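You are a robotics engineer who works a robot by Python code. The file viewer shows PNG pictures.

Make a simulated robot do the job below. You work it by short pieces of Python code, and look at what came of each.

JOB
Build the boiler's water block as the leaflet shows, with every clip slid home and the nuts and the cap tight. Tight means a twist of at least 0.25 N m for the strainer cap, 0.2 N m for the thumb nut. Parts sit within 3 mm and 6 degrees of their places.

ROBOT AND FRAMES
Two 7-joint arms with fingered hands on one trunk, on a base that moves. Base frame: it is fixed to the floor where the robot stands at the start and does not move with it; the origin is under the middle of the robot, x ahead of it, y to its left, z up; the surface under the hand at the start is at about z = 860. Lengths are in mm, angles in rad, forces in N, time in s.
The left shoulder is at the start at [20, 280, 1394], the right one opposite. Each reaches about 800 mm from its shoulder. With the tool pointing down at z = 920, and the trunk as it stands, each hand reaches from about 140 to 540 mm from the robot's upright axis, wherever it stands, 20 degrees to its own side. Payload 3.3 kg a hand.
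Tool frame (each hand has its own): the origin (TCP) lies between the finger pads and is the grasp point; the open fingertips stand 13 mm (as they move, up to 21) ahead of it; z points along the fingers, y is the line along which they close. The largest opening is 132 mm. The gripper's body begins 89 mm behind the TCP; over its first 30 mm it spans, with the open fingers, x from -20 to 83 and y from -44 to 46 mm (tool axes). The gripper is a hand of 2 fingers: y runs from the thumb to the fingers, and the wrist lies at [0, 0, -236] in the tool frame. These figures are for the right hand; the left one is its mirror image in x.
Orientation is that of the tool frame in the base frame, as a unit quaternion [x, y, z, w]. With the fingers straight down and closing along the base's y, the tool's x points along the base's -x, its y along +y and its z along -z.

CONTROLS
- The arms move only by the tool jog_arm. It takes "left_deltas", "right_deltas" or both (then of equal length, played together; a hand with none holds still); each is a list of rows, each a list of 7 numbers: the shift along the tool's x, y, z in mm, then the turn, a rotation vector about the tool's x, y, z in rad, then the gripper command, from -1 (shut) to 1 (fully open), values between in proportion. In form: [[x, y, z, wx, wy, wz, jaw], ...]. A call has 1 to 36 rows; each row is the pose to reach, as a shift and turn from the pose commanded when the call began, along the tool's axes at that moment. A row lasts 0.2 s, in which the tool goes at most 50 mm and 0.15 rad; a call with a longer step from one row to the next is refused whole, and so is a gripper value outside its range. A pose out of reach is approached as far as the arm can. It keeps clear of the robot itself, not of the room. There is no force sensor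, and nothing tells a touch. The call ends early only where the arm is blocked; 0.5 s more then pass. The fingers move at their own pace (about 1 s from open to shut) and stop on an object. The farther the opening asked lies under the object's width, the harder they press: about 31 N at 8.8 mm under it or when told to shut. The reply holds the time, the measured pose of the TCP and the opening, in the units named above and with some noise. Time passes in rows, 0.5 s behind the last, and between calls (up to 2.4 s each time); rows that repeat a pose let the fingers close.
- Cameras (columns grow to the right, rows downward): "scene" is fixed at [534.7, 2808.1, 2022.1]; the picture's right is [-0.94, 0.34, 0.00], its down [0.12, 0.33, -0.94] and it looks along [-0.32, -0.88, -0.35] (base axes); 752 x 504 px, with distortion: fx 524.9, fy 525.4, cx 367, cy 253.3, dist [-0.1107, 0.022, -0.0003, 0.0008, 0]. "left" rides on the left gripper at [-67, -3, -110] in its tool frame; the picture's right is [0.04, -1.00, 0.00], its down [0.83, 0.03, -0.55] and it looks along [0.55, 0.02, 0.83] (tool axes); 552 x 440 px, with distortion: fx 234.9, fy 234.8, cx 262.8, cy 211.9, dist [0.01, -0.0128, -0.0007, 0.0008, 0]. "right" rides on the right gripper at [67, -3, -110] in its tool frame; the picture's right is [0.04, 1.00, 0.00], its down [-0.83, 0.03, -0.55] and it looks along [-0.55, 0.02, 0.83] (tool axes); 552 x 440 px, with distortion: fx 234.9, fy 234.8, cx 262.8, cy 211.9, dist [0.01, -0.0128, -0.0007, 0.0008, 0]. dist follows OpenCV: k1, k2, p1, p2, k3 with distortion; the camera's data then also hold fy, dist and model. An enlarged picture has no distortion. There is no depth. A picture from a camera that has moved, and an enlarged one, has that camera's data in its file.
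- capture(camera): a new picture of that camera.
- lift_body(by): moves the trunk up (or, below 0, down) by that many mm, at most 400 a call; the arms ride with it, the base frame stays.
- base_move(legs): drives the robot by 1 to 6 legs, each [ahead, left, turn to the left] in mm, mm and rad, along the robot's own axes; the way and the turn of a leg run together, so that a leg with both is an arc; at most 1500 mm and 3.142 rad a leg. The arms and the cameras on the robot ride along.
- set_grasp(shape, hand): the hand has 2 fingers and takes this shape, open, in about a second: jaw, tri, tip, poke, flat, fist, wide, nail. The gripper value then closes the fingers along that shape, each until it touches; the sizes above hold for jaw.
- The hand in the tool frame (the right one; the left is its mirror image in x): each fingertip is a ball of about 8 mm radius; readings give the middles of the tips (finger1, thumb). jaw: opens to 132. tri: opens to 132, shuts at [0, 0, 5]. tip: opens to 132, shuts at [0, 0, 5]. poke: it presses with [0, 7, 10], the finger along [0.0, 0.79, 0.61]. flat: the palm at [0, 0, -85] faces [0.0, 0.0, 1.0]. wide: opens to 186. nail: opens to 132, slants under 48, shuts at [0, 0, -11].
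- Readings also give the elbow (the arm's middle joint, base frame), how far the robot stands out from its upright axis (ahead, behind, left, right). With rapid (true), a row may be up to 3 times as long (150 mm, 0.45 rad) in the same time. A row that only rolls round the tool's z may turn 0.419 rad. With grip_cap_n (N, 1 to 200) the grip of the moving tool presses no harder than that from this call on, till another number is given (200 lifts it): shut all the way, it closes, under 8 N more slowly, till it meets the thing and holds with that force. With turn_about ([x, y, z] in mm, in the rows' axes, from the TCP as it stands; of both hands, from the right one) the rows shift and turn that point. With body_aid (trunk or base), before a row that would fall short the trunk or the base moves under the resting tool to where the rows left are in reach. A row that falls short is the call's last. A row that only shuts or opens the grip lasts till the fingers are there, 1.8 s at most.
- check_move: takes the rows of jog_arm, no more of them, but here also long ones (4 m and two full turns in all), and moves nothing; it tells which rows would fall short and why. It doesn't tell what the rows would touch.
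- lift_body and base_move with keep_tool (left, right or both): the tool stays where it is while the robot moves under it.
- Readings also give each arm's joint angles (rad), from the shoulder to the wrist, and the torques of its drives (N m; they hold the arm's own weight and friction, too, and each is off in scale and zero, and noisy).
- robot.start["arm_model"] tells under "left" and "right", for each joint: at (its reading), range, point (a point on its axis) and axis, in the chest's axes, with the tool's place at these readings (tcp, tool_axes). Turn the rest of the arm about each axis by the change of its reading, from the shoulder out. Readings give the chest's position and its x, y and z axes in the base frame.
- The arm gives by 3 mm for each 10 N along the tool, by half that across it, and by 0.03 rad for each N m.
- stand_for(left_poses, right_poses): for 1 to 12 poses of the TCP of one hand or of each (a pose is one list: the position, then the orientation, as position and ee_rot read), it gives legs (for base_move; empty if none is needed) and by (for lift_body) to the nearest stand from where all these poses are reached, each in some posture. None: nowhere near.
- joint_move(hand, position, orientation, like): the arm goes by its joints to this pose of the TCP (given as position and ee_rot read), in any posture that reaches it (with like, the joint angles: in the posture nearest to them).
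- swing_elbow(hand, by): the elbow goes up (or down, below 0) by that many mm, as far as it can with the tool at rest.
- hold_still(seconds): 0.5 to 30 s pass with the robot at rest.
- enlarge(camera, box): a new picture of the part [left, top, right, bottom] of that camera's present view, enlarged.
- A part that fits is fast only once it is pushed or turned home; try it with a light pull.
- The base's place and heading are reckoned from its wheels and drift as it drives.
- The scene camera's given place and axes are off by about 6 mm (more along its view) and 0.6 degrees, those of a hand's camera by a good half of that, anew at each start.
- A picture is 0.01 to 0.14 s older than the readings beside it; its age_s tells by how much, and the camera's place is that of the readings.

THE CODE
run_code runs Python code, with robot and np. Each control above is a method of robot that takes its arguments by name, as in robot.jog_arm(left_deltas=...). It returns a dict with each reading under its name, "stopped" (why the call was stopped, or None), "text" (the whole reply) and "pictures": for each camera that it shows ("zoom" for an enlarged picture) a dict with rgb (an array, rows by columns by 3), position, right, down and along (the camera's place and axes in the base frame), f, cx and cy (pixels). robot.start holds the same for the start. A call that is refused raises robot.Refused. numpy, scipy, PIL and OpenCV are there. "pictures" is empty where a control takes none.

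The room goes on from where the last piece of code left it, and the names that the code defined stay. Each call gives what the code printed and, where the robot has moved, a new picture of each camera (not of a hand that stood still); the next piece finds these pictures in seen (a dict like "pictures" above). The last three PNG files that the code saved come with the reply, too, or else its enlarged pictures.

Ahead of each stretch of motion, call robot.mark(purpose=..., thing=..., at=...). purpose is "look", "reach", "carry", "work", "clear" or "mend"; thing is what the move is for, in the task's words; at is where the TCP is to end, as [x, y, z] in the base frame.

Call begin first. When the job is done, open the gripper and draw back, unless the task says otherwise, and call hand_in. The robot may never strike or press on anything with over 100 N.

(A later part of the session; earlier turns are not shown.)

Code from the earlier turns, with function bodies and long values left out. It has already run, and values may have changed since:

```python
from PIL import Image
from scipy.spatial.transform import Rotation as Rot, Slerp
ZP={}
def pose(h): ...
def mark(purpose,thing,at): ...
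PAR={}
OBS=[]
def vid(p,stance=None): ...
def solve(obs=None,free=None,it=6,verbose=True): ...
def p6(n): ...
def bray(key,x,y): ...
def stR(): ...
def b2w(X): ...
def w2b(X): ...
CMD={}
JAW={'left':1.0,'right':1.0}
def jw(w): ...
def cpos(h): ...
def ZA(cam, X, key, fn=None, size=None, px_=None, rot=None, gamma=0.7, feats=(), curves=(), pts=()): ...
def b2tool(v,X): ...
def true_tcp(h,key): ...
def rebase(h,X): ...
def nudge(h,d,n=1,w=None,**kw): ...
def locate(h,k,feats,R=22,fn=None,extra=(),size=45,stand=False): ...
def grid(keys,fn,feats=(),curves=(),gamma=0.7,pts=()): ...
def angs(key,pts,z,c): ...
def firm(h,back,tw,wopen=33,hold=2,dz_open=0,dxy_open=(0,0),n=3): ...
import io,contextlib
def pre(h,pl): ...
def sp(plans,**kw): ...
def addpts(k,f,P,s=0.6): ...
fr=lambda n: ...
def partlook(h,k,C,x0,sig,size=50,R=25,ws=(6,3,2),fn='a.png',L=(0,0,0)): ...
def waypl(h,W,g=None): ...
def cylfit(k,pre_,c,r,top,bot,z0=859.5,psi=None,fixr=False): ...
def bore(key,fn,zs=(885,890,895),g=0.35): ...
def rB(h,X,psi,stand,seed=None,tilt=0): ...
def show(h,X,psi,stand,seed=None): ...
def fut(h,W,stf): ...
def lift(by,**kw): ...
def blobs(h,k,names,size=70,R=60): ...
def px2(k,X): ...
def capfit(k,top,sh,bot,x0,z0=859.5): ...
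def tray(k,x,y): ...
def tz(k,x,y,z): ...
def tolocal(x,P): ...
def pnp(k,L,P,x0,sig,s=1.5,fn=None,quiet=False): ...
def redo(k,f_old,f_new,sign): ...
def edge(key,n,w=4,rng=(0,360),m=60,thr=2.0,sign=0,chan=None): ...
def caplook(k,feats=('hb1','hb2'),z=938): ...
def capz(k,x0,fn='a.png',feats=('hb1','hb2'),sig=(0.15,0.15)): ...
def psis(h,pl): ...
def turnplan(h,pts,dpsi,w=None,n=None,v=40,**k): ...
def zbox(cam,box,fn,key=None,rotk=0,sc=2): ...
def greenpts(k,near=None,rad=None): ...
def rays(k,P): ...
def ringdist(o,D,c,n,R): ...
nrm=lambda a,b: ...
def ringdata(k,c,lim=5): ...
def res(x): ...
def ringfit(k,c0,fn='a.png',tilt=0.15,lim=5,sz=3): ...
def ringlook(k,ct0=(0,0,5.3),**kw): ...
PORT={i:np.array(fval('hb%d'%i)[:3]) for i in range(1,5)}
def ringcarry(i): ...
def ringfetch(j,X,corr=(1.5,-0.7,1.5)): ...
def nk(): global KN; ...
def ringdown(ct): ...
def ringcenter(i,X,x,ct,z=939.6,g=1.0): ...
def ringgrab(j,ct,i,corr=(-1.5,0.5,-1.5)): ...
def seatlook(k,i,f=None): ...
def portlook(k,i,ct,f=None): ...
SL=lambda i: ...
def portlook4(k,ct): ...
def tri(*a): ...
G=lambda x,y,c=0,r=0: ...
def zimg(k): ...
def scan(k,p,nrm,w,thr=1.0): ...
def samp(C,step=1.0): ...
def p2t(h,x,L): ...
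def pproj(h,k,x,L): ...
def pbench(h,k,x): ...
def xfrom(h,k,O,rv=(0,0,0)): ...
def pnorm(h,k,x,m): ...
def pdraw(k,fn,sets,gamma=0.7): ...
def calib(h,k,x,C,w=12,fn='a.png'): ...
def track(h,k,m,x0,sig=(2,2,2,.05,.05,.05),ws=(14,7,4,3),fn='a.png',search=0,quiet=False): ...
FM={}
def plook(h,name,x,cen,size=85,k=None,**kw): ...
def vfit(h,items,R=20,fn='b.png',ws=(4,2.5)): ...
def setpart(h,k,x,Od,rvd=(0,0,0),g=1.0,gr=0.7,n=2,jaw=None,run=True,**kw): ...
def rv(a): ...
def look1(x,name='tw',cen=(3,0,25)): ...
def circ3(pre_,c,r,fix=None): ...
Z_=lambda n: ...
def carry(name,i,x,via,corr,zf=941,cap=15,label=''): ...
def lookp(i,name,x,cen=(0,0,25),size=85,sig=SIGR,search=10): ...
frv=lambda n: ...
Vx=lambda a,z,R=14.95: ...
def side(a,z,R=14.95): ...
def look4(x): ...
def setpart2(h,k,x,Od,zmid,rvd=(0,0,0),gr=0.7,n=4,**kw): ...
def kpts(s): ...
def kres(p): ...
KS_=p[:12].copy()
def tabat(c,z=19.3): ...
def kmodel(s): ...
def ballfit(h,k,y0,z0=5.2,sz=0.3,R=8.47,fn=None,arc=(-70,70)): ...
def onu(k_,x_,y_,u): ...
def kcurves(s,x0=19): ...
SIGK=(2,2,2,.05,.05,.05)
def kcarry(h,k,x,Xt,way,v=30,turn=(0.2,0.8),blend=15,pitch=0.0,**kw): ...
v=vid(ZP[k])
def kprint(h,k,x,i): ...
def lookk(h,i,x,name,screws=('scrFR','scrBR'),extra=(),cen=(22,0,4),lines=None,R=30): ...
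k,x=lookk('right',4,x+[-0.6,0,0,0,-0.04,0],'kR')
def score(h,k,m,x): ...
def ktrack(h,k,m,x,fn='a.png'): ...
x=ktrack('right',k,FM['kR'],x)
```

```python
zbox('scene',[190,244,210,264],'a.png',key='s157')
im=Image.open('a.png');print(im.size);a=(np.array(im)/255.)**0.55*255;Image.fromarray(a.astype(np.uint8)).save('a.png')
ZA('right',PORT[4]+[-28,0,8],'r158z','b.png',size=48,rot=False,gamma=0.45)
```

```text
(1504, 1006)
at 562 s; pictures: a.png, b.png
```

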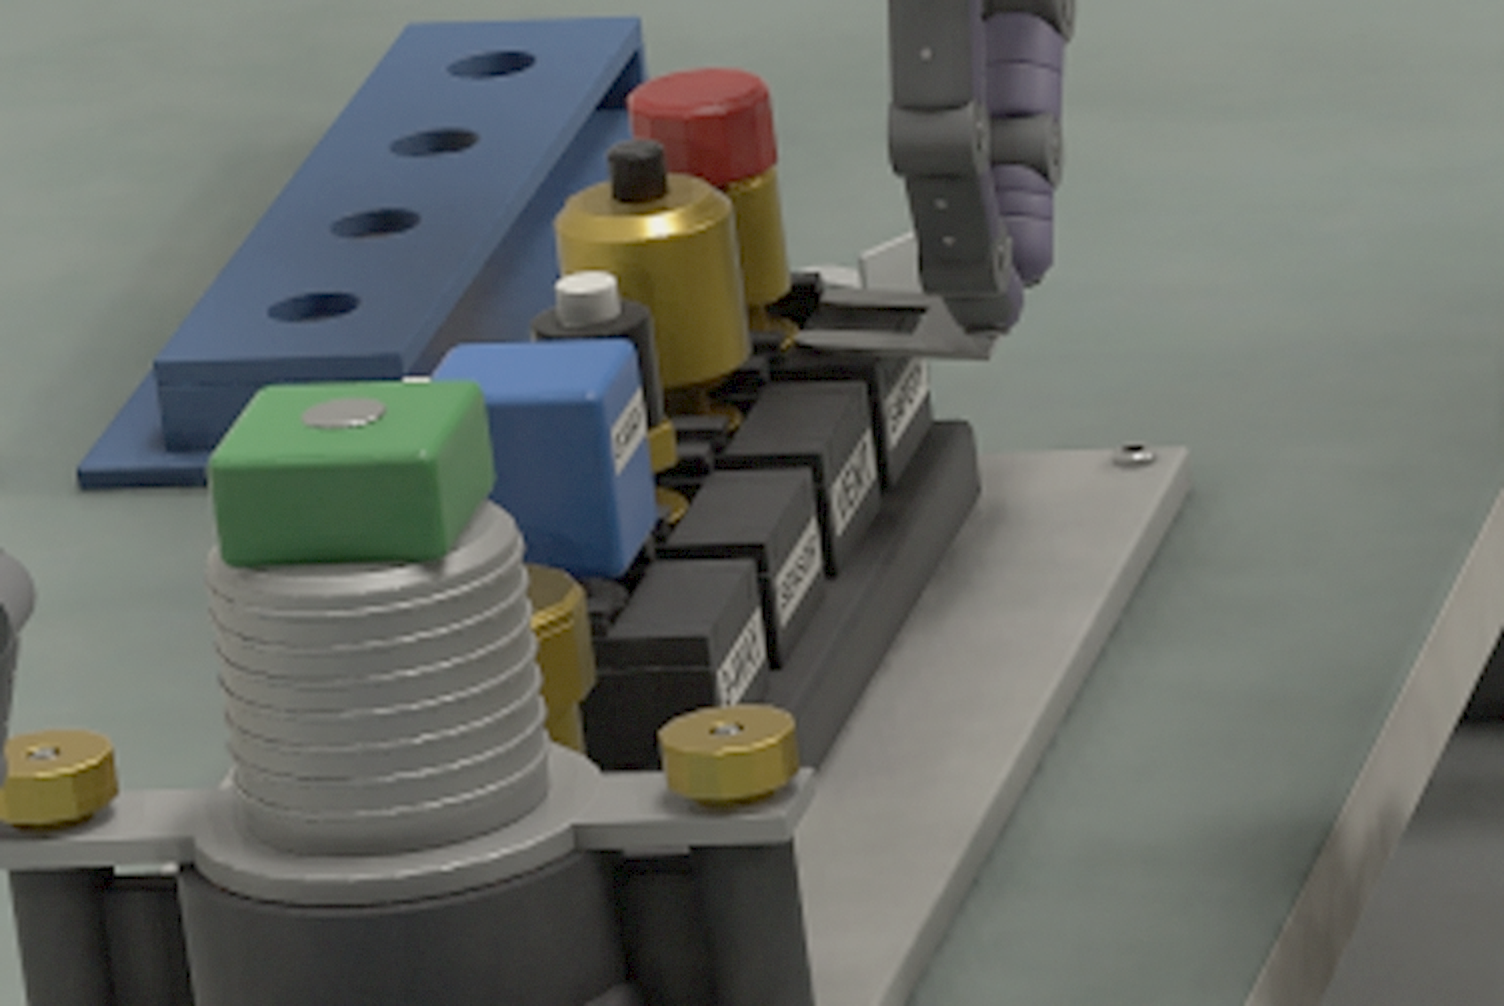

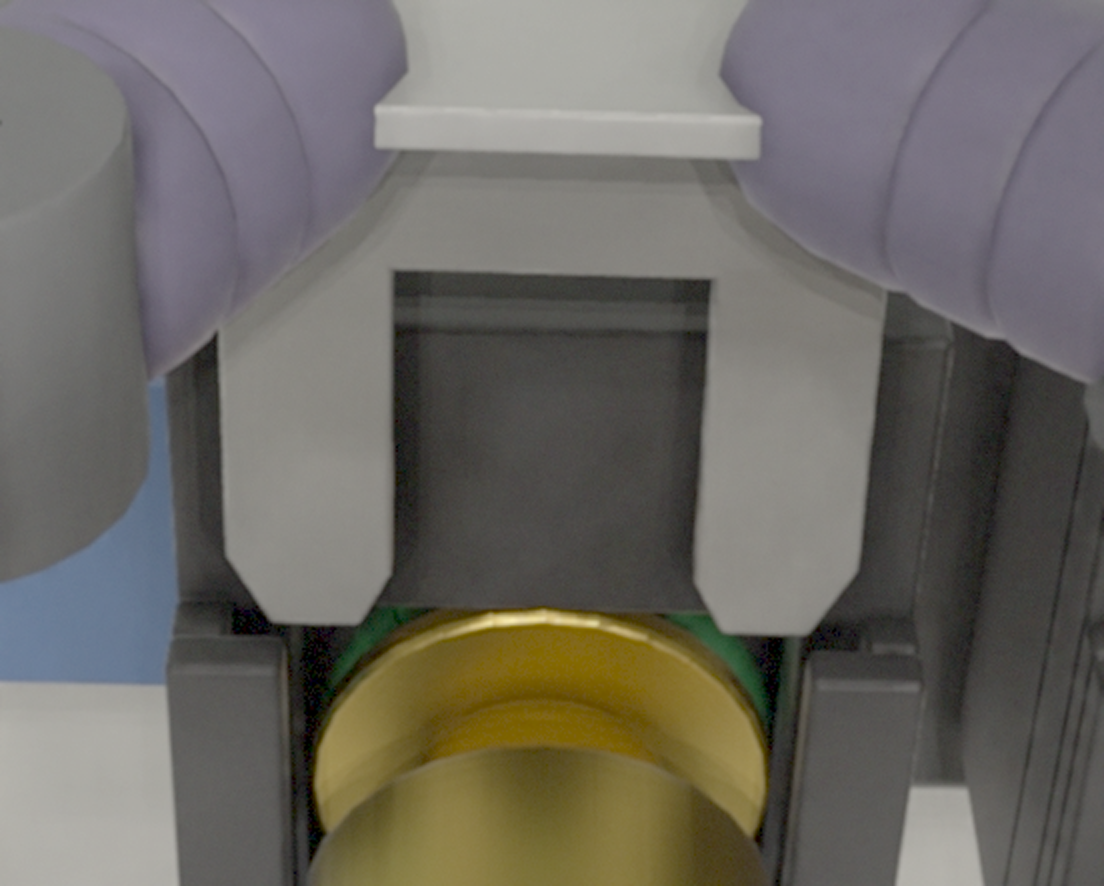

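```python
def pitchmove(h,dp,d,n=3,**kw):
    "turn the hand about the bench v axis through the pinch line, and shift by d"
    p0,R0=CMD[h];Mb=stR()[0];piv=p0+R0.apply([0,0,4.5]);pl=[]
    for i in range(n):
        s=(i+1)/n;D=Rot.from_rotvec(Mb.T@np.array([0,np.radians(dp)*s,0]));pl.append((piv+D.apply(p0-piv)+Mb.T@(np.array(d,float)*s),D*R0,JAW[h]))
    return sp({h:pl},**kw)
def lookk(h,i,x,name,screws=('scrFR','scrBR'),extra=(),cen=(22,0,4),lines=None,R=30):
    kk='%s%d'%(h[0],nk())
    if screws:
        with contextlib.redirect_stdout(io.StringIO()): locate(h,kk,list(screws),R=R)
    ZA(h,PORT[i]+[-14,0,9],kk+'s',size=70,rot=False);v=vid(ZP[kk+'s'])
    it=[(kk+'s',lines or ['rfL%d'%i,'rfR%d'%i,'roR%d'%i,'roL%d'%i])]
    for j,(P,F) in enumerate(extra): ZA(h,P,kk+'e%d'%j,size=70,rot=False);it.append((kk+'e%d'%j,F))
    with contextlib.redirect_stdout(io.StringIO()): vfit(h,it,R=8 if screws else 30,fn=None)
    r0=PAR['roV'];solve([o for o in OBS if o['v']==v],lambda n:n.startswith(v+'_') or n=='roV');p6(v);print('roV',PAR['roV']);true_tcp(h,kk+'s')
    F=[f for _,F in it for f in F]+list(screws);grid([a for a,_ in it]+[kk+'_'+s for s in screws],'b.png',feats=F,gamma=0.5);PAR['roV']=r0
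    k=kk+'p';p,Rm=pose(h);ZA(h,w2b(p+Rm.apply(p2t(h,np.array(x,float),cen)[0])),k,size=80,rot=False);x=ktrack(h,k,FM[name],np.array(x,float));kprint(h,k,x,i);return k,x
rebase('right',true_tcp('right',k));r=pitchmove('right',4.5,[-0.5,0.5,0.2],n=3,grip_cap_n=15)
k,x=lookk('right',4,x,'kR')
```

```text
right true tcp [ 504.63 -288.91  935.87]  -cmd [-0.44 -0.41  0.17]  reading-true [-1.7   0.18 -0.31] rot-cmd mrad [-0.93  6.63 -8.44]
right uvz [ 503.3  -288.2   933.96] psi 180.35 lean(mrad) [-56.57  14.12] w 16.9 tips [[-0.5, 16.5, 4.3], [0.4, -15.2, 4.2]]
   q [1.525, 0.3, -1.976, 2.135, -1.206, -0.211, 1.794] tau [10.31, -0.01, 3.43, 1.14, 0.07, 0.11, 0.0] elbow [ 565. -478. 1309.] chest z 1336.1 t 562.7
   meas-cmd [-1.18  0.2  -2.11] rot mrad [ 1.96  1.1  -6.82] rows 3
obs 6 median rms 1.02 worst [('r158_scrFR', 'scrFR', 2.1), ('r158_scrBR', 'scrBR', 1.2), ('r158s', 'rfR4', 0.5), ('r158s', 'rfL4', 0.4), ('r158s', 'roL4', 0.2)]
v182 [ 1.33 -0.83  0.5 ] mrad [-2.29 -3.31  3.05] +- [0.16 0.06 0.17 1.07 1.28 0.88]
roV 21.794042845762704
right true tcp [ 504.36 -288.31  935.97]  -cmd [-0.12  0.1  -0.09]  reading-true [-1.06  0.1  -2.02] rot-cmd mrad [-0.61 -4.15 -7.51]
tool [-0.52  0.41 18.19] [ 0.6  -7.85  0.24] sd [0.11 0.1  0.17] [0.45 0.1  0.22] med 0.57 inl 0.85 | bench [ 503.95 -287.67  917.79] [ 0.14 -4.93  0.01]
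clip rear [-59.99   0.06   0.69] tips [-19.04   0.06   4.22] roll,pitch,yaw [ 0.14 -4.93  0.01]
at 563 s; pictures: scene, right, b.png, a.png
```

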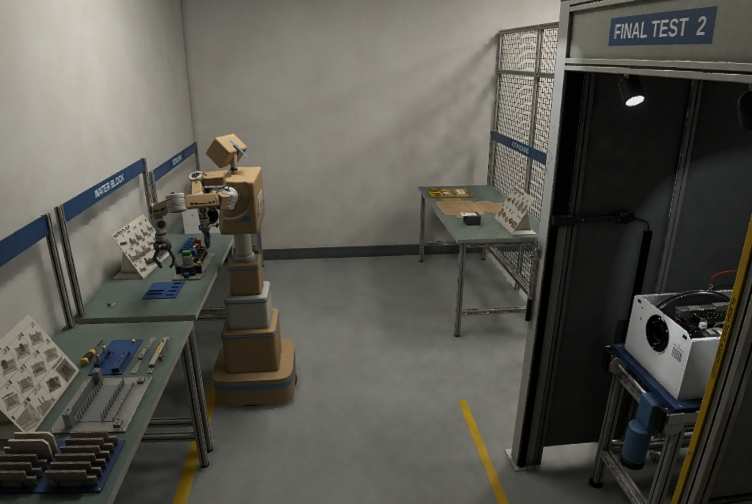

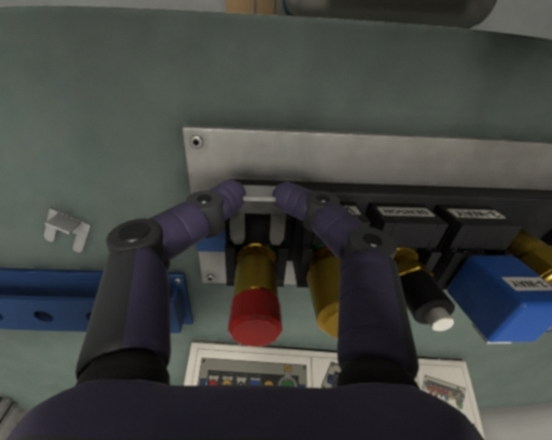

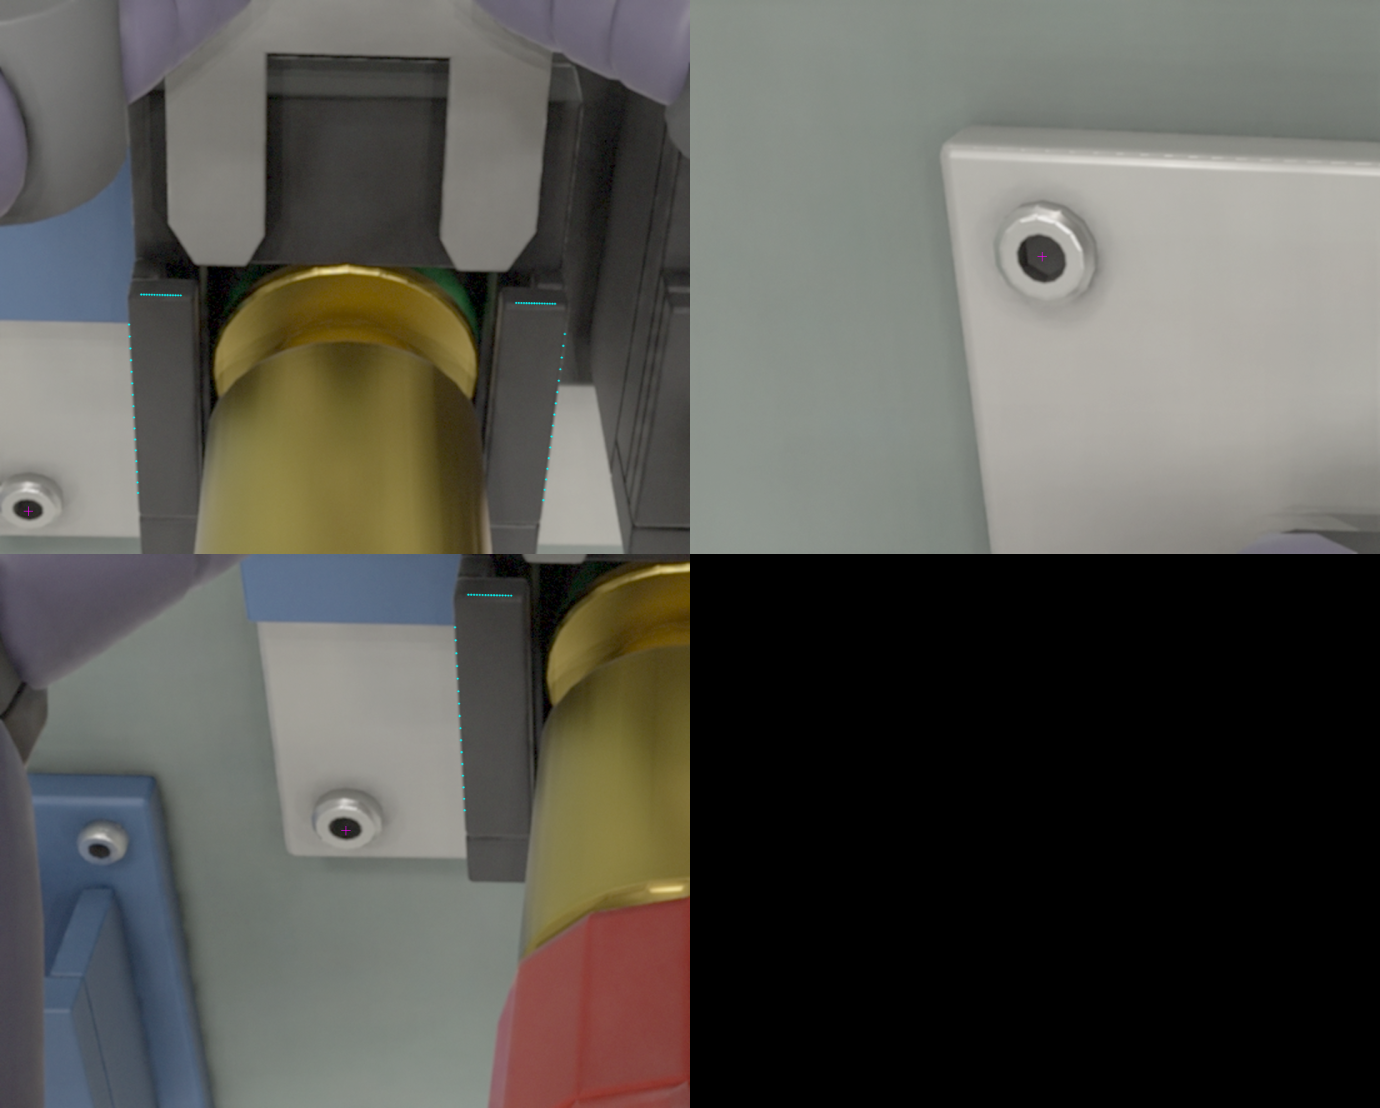

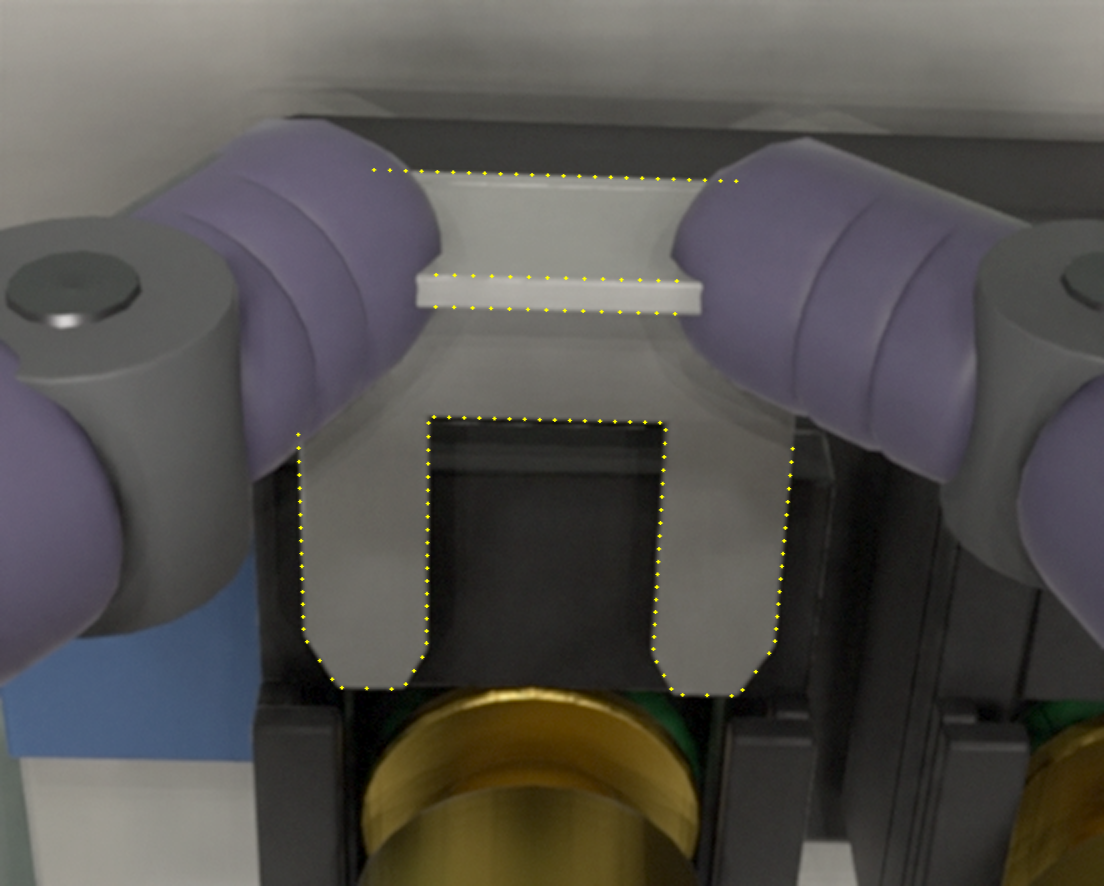

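```python
SC=1.017
FM['kR0']=FM['kR'];FM['kR']=dict(FM['kR0'],P=FM['kR0']['P']*SC);KS2=KS_*SC;FM['k']=kmodel(KS2)
cam=np.ravel(b2tool(vid(ZP[k]),bray(k,552,440)[0]));x[:3]=cam+(x[:3]-cam)*SC
def kprint(h,k,x,i):
    O,tl=pbench(h,k,x);tip=O+rv(tl)@[41.8,0,0];e=O[2]+(528.3-O[0])*np.tan(-tl[1])-917.1
    print('clip rear',(O-[*PORT[i][:2],917.1]).round(2),'tips',(tip-[*PORT[i][:2],917.1]).round(2),'at shelf edge %.2f'%e,'roll,pitch,yaw',np.degrees(tl).round(2))
x=track('right',k,FM['kR'],x,ws=(4,3),fn=None);kprint('right',k,x,4)
rebase('right',true_tcp('right',k));c0=cpos('right');R0=CMD['right'][1]
r=sp({'right':[(b2w(c0+d),R0,-1) for d in ([0,0,1.2],[0,0,2.2],[0,0,2.2],[0,0,2.2])]},grip_cap_n=15)
k,x=lookk('right',4,x,'kR')
```

```text
tool [-1.65  0.41 20.34] [ 0.6  -7.84  0.24] sd [0.11 0.11 0.17] [0.45 0.1  0.22] med 0.56 inl 0.85 | bench [ 504.97 -287.63  915.59] [ 0.14 -4.93  0.01]
clip rear [-58.97   0.1   -1.51] tips [-17.32   0.1    2.08] at shelf edge 0.50 roll,pitch,yaw [ 0.14 -4.93  0.01]
right true tcp [ 504.36 -288.31  935.97]  -cmd [-0.12  0.1  -0.09]  reading-true [-1.06  0.1  -2.02] rot-cmd mrad [-0.61 -4.15 -7.51]
right uvz [ 501.7  -289.5   937.95] psi 180.35 lean(mrad) [-56.57  14.12] w 16.9 tips [[-0.5, 16.5, 4.3], [0.4, -15.2, 4.2]]
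   q [1.531, 0.3, -1.972, 2.14, -1.21, -0.206, 1.798] tau [11.01, -0.4, 3.31, 1.01, -0.05, 0.1, -0.01] elbow [ 564. -476. 1314.] chest z 1336.0 t 563.5
   meas-cmd [-2.67 -1.19 -0.22] rot mrad [ 1.96  1.1  -6.82] rows 4
obs 6 median rms 0.67 worst [('r159_scrFR', 'scrFR', 2.3), ('r159_scrBR', 'scrBR', 0.6), ('r159s', 'rfR4', 0.5), ('r159s', 'roL4', 0.3), ('r159s', 'roR4', 0.2)]
v183 [ 2.33  0.34 -0.16] mrad [1.23 1.73 2.25] +- [0.15 0.06 0.18 1.08 1.18 0.88]
roV 21.850944982185844
right true tcp [ 504.1  -288.31  938.35]  -cmd [-0.27 -0.01  0.17]  reading-true [-2.4  -1.19 -0.4 ] rot-cmd mrad [ 1.18  4.85 -8.13]
tool [-0.51  0.45 20.54] [ 0.46 -3.08  0.12] sd [0.11 0.12 0.17] [0.41 0.09 0.22] med 0.46 inl 0.91 | bench [ 503.37 -287.57  917.82] [0.38 0.35 0.13]
clip rear [-60.57   0.16   0.72] tips [-18.77   0.25   0.46] at shelf edge 0.57 roll,pitch,yaw [0.38 0.35 0.13]
at 564 s; pictures: scene, b.png, a.png
```

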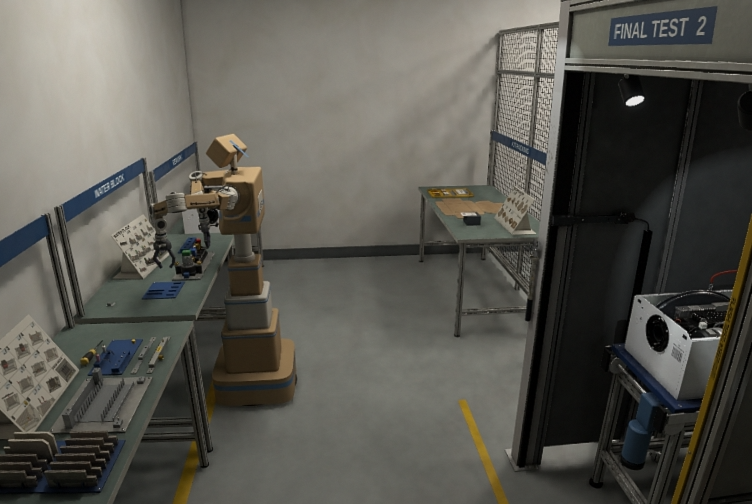

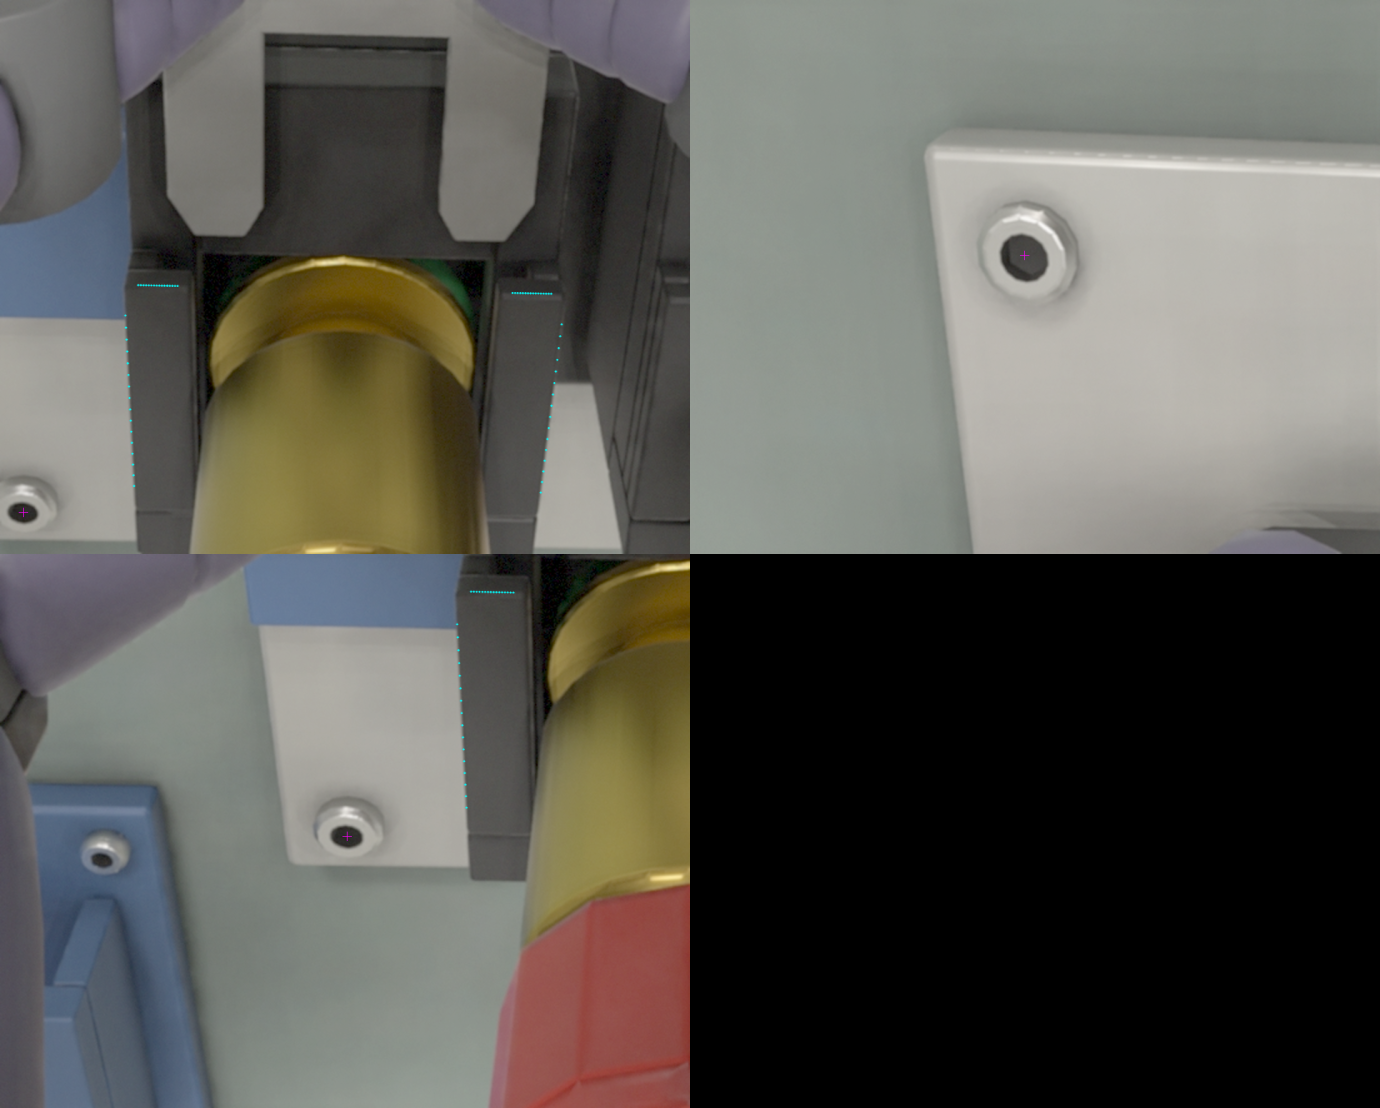

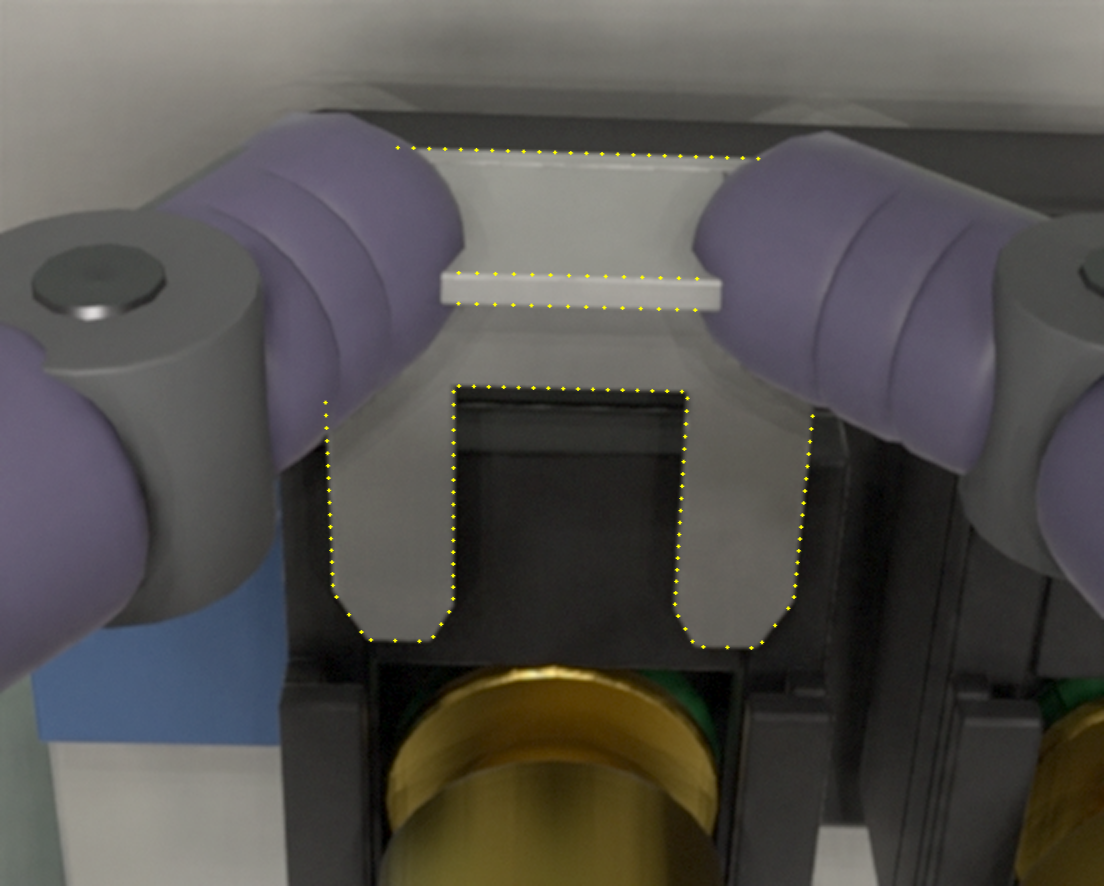

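```python
mark('work','slide the clip home',[528,-288.4,938.2])
rebase('right',true_tcp('right',k));r=nudge('right',[12,-0.15,-0.1],4,grip_cap_n=15)
k,x=lookk('right',4,x,'kR')
```

```text
right true tcp [ 504.1  -288.31  938.35]  -cmd [-0.27 -0.01  0.17]  reading-true [-2.4  -1.19 -0.4 ] rot-cmd mrad [ 1.18  4.85 -8.13]
right uvz [ 515.35 -289.96  937.76] psi 180.35 lean(mrad) [-56.57  14.12] w 16.9 tips [[-0.5, 16.5, 4.3], [0.4, -15.2, 4.2]]
   q [1.536, 0.309, -1.967, 2.094, -1.204, -0.182, 1.745] tau [11.26, 0.77, 3.44, 0.61, -0.01, 0.04, -0.02] elbow [ 562. -479. 1318.] chest z 1336.0 t 564.7
   meas-cmd [-0.75 -1.5  -0.49] rot mrad [ 1.96  1.1  -6.82] rows 4
obs 6 median rms 0.9 worst [('r160_scrFR', 'scrFR', 3.2), ('r160s', 'rfR4', 1.4), ('r160s', 'roR4', 0.7), ('r160s', 'rfL4', 0.5), ('r160_scrBR', 'scrBR', 0.5)]
v184 [ 0.02  0.37 -0.25] mrad [ 3.98 -1.93 -1.4 ] +- [0.14 0.05 0.18 1.13 1.15 0.89]
roV 21.770085859247676
right true tcp [ 515.7  -288.21  937.72]  -cmd [-0.4   0.25 -0.53]  reading-true [-0.35 -1.75  0.04] rot-cmd mrad [  6.73   0.97 -12.18]
tool [-0.38  0.44 20.36] [ 0.66 -2.99  0.26] sd [0.12 0.11 0.19] [0.5  0.1  0.24] med 0.54 inl 0.84 | bench [ 514.93 -287.35  917.39] [ 0.49  0.21 -0.25]
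clip rear [-49.01   0.37   0.29] tips [-7.21  0.19  0.13] at shelf edge 0.24 roll,pitch,yaw [ 0.49  0.21 -0.25]
at 565 s; pictures: scene, right, b.png, a.png
```

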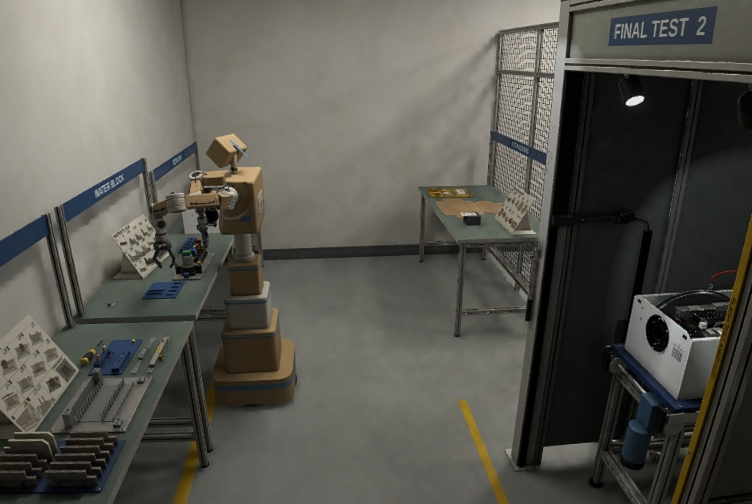

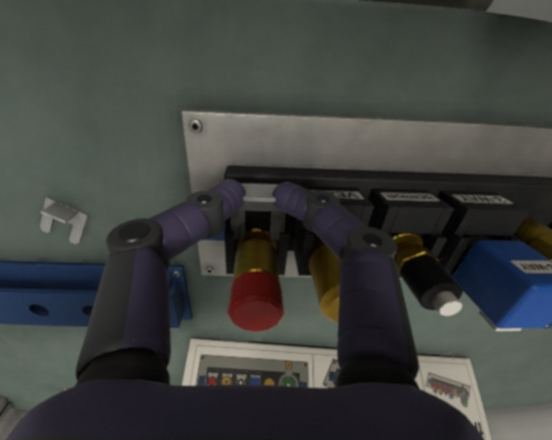

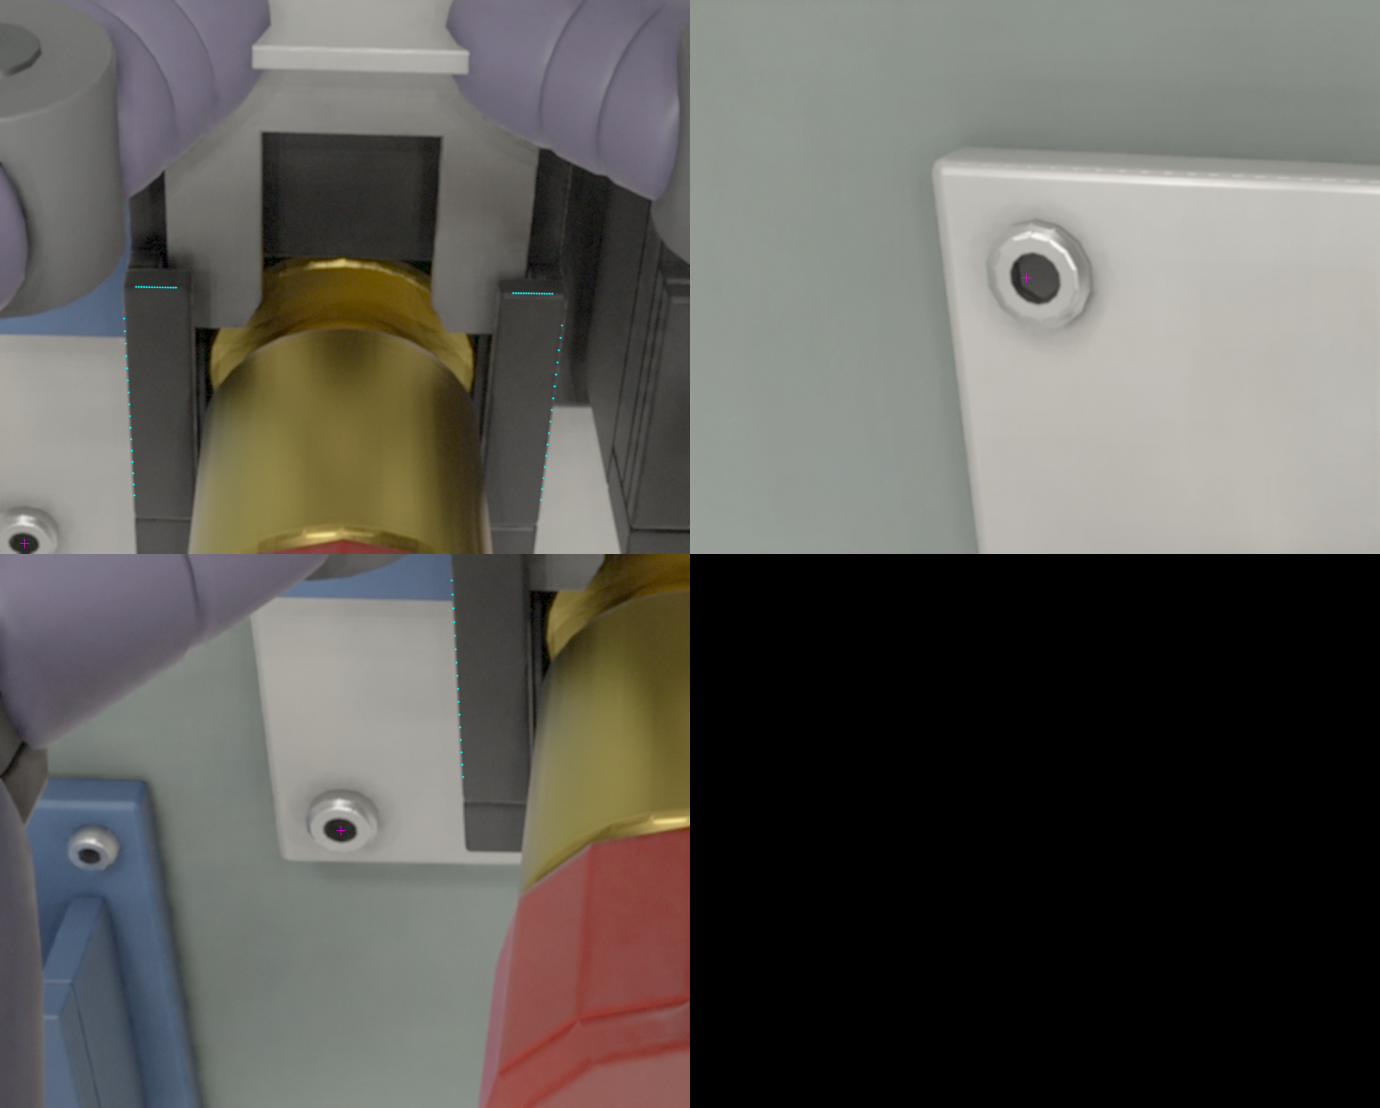

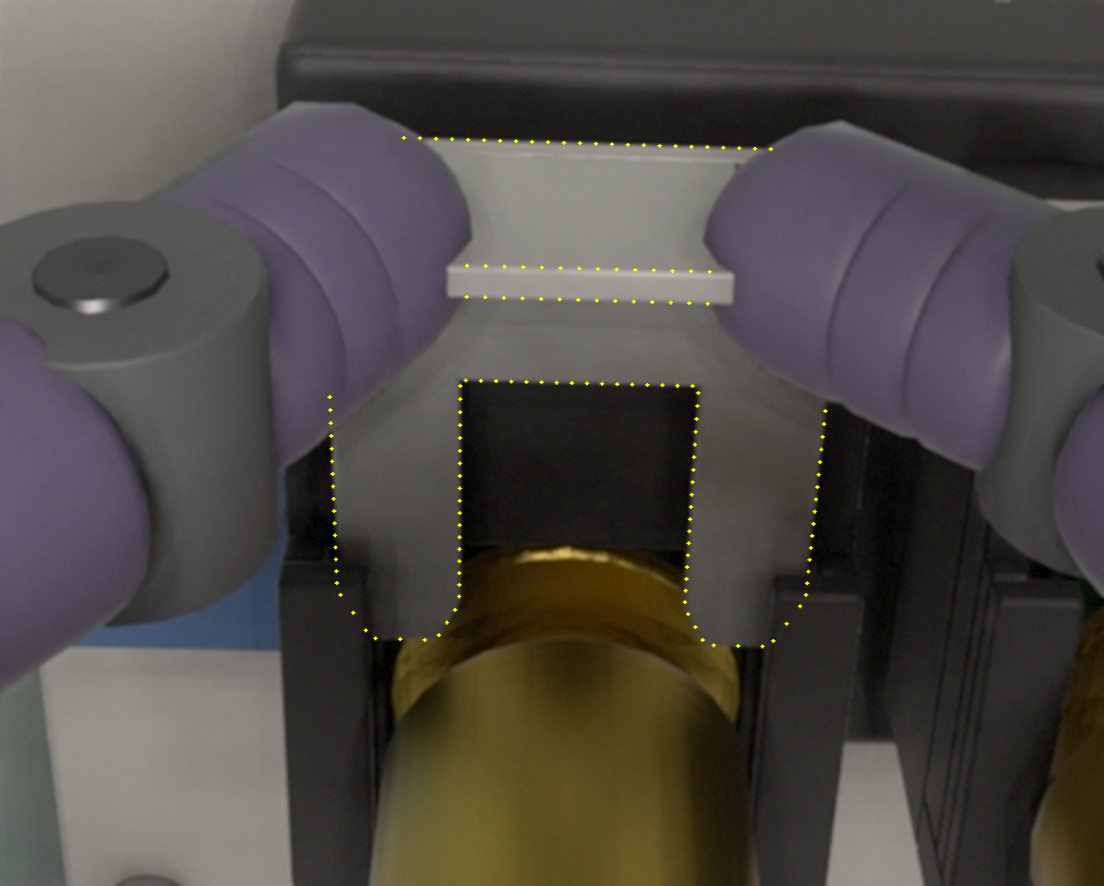

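```python
rebase('right',true_tcp('right',k));r=pitchmove('right',-3.5,[14.0,-0.3,0.1],n=4,grip_cap_n=15)
m=FM['kR'];g_=(m['P'][:,0]<24)&~((abs(m['P'][:,1])>14)&(m['P'][:,0]>15));FM['kRs']={a:m[a][g_] for a in m}
k,x=lookk('right',4,x+[0.9,0,0,0,0.055,0],'kRs',cen=(14,0,4))
```

```text
right true tcp [ 515.7  -288.21  937.72]  -cmd [-0.4   0.25 -0.53]  reading-true [-0.35 -1.75  0.04] rot-cmd mrad [  6.73   0.97 -12.18]
right uvz [ 529.65 -289.41  937.77] psi 180.23 lean(mrad) [ 2.27 12.44] w 16.9 tips [[-0.4, 16.0, 5.7], [0.4, -15.2, 4.2]]
   q [1.536, 0.305, -1.986, 2.087, -1.197, -0.246, 1.742] tau [11.89, -0.18, 3.2, 0.85, -0.31, 0.04, -0.02] elbow [ 565. -478. 1318.] chest z 1341.4 t 566.0
   meas-cmd [ 0.23 -0.9  -0.06] rot mrad [ 0.69  3.34 -8.88] rows 4
obs 5 median rms 0.69 worst [('r161s', 'roL4', 1.1), ('r161s', 'rfL4', 0.9), ('r161_scrFR', 'scrFR', 0.7), ('r161_scrBR', 'scrBR', 0.4), ('r161s', 'roR4', 0.3)]
v185 [-1.13 -0.23 -0.98] mrad [ 3.59  1.38 -0.61] +- [0.12 0.05 0.15 1.18 1.22 0.86]
roV 21.778116236853304
right true tcp [ 529.43 -289.3   938.06]  -cmd [ 0.   -0.79  0.23]  reading-true [ 0.22 -0.11 -0.29] rot-cmd mrad [ 4.14  4.63 -9.18]
tool [ 0.77  0.22 19.88] [-0.22  0.61 -0.26] sd [0.21 0.36 0.36] [1.84 0.11 1.04] med 0.36 inl 0.94 | bench [ 528.68 -288.75  918.18] [1.19 0.53 0.48]
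clip rear [-35.26  -1.02   1.08] tips [ 6.54 -0.67  0.7 ] at shelf edge 1.09 roll,pitch,yaw [1.19 0.53 0.48]
at 566 s; pictures: scene, right, b.png, a.png
```

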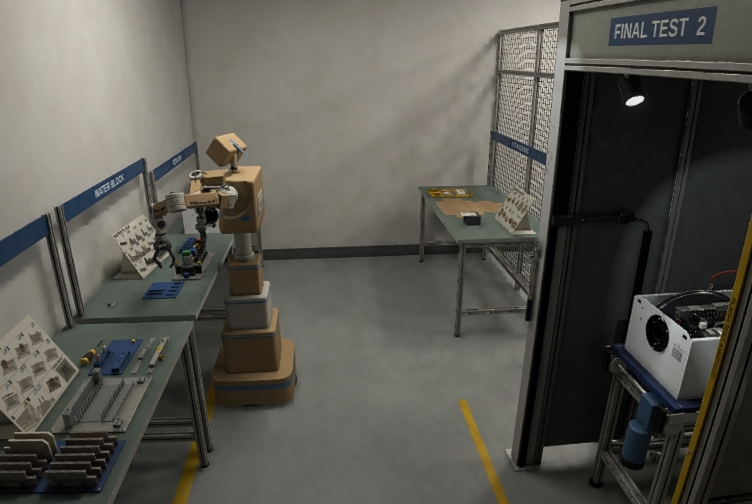

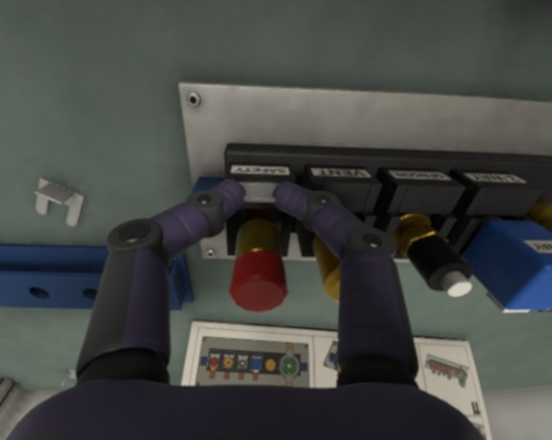

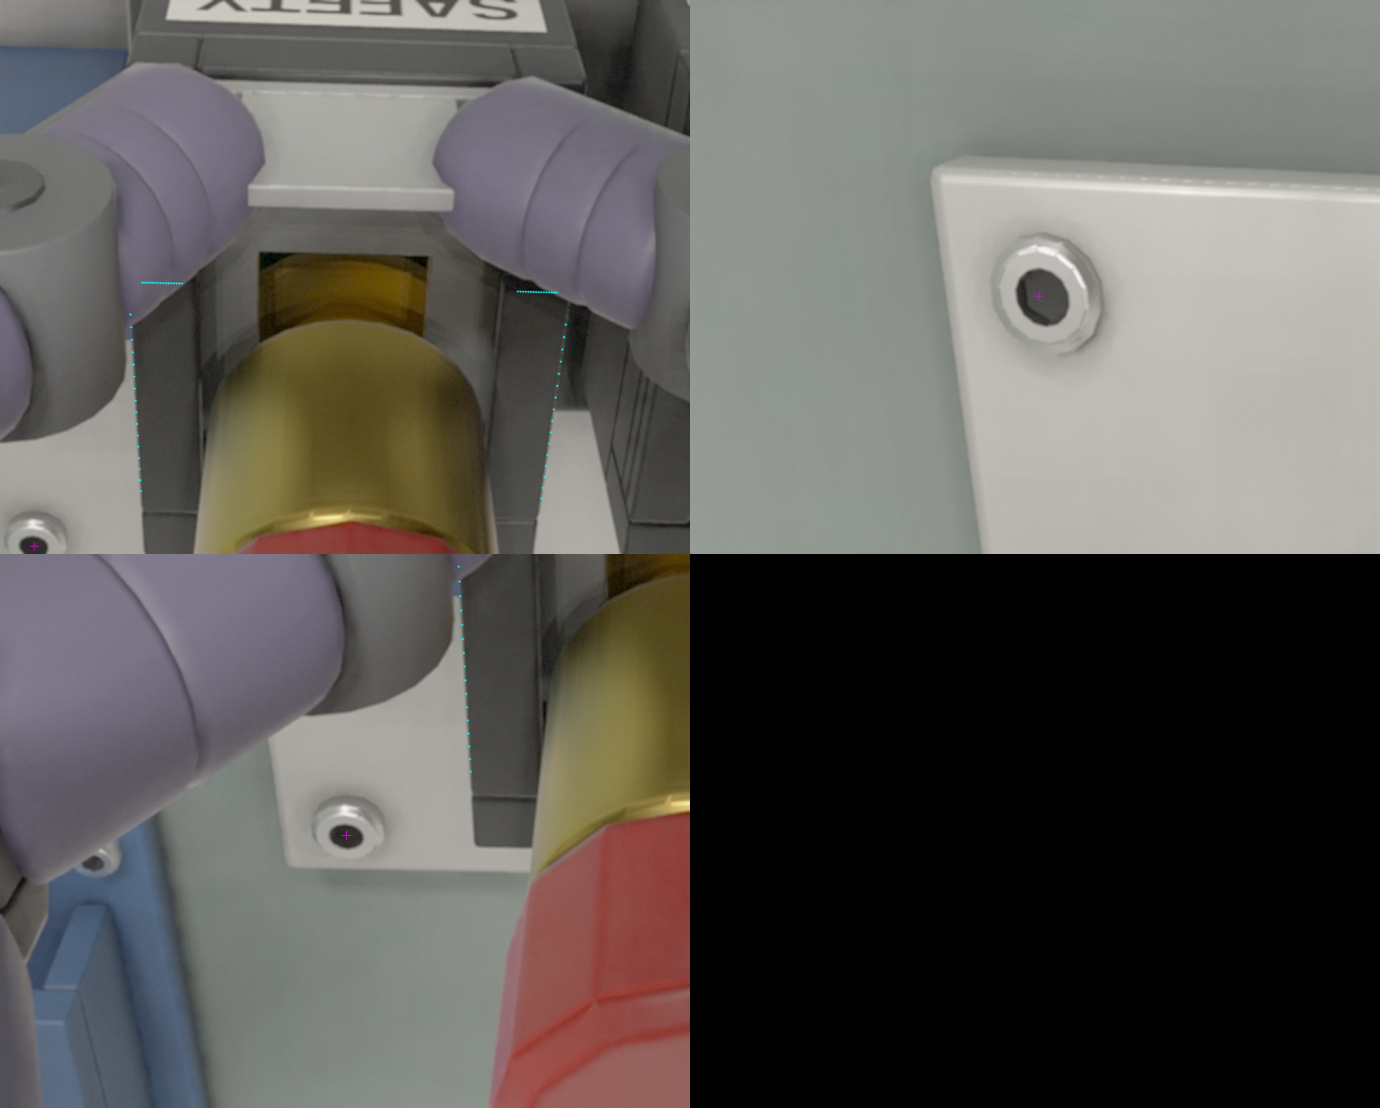

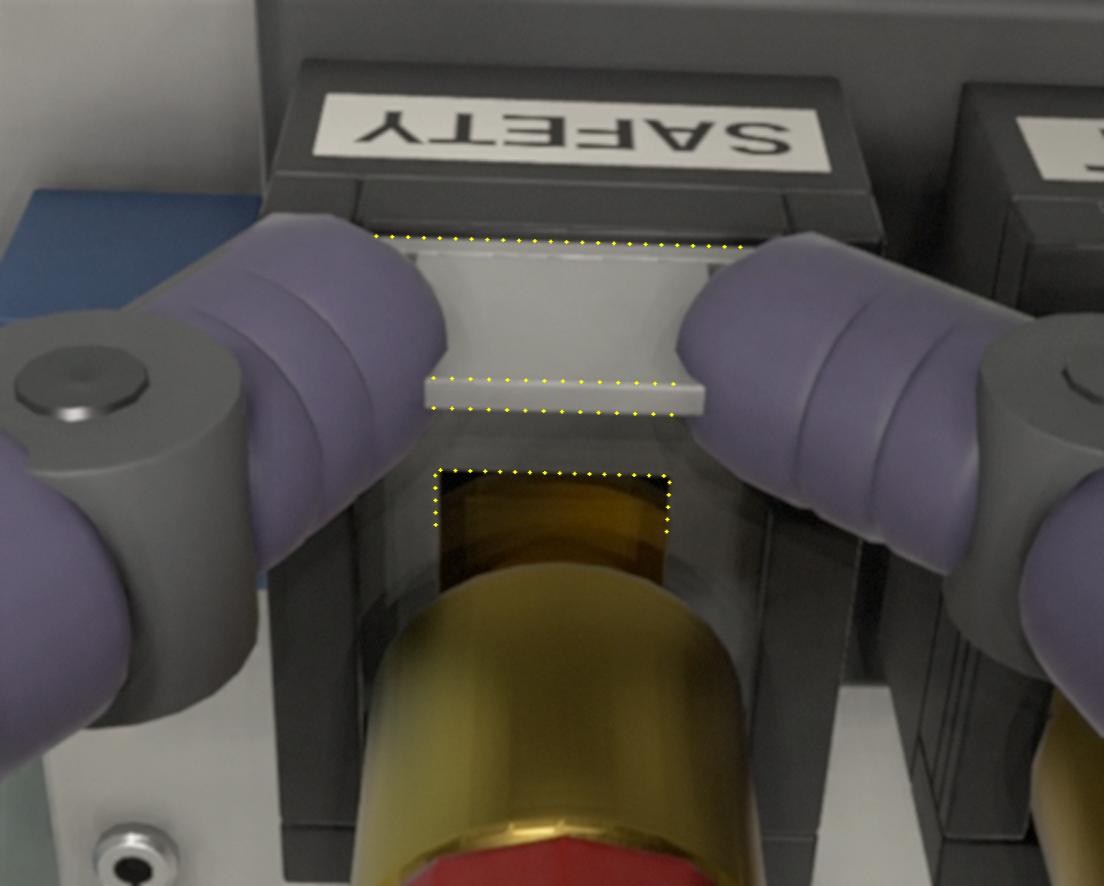

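```python
def pushhome(h,X,i,rear,over=2.6,back=3.5):
    rebase(h,X);R0=CMD[h][1];v_=PORT[i][1];ub=563.94+rear-8.5-back;ue=563.94-26.4-8.5+0.35+over;z=933.8
    W=[(X,28),((X+[ub,v_,z])/2,28),([ub,v_,z],28),([ub,v_,z],1)]+[([ub+(ue-ub)*s,v_,z],1) for s in(0.3,0.6,0.82,1)]
    return sp({h:[(b2w(np.array(P,float)),R0,jw(w)) for P,w in W]},grip_cap_n=15)
mark('work','push the clip home',[530,-287.7,934])
r=pushhome('right',true_tcp('right',k),4,-35.3);print(r['stopped'])
n=nk();kk='r%d'%n;X=locate('right',kk,['scrFR','scrBR'],R=30)
ZA('right',PORT[4]+[-22,0,14],kk+'p','a.png',size=70,rot=False,gamma=0.55,pts=[PORT[4]+[-26.4,s,25.8] for s in(-10,10)]+[PORT[4]+[-24.7,s,25.8] for s in(-10,10)])
```

```text
right true tcp [ 529.43 -289.3   938.06]  -cmd [ 0.   -0.79  0.23]  reading-true [ 0.22 -0.11 -0.29] rot-cmd mrad [ 4.14  4.63 -9.18]
right uvz [ 529.03 -288.33  934.37] psi 180.34 lean(mrad) [ 0.28 12.16] w 0.0 tips [[0.4, 6.9, 4.9], [-0.5, -4.5, 4.1]]
   q [1.522, 0.3, -1.986, 2.068, -1.196, -0.253, 1.728] tau [13.03, 1.36, 3.51, -0.61, -0.53, -0.81, -0.07] elbow [ 562. -475. 1316.] chest z 1340.7 t 570.1
   meas-cmd [-2.96 -0.6   0.57] rot mrad [ 0.4   5.3  -6.89] rows 8
None
obs 2 median rms 0.08 worst [('r162_scrFR', 'scrFR', 0.1), ('r162_scrBR', 'scrBR', 0.1)]
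v186 [ 0.76 -0.38 -0.19] mrad [-0.01 -0.02  0.12] +- [0.15 0.17 0.33 1.95 1.89 1.04]
right true tcp [ 529.9  -287.49  934.63]  -cmd [-2.09  0.24  0.83]  reading-true [-0.86 -0.84 -0.26] rot-cmd mrad [ 1.34  5.47 -9.28]
at 570 s; pictures: scene, right, a.png
```

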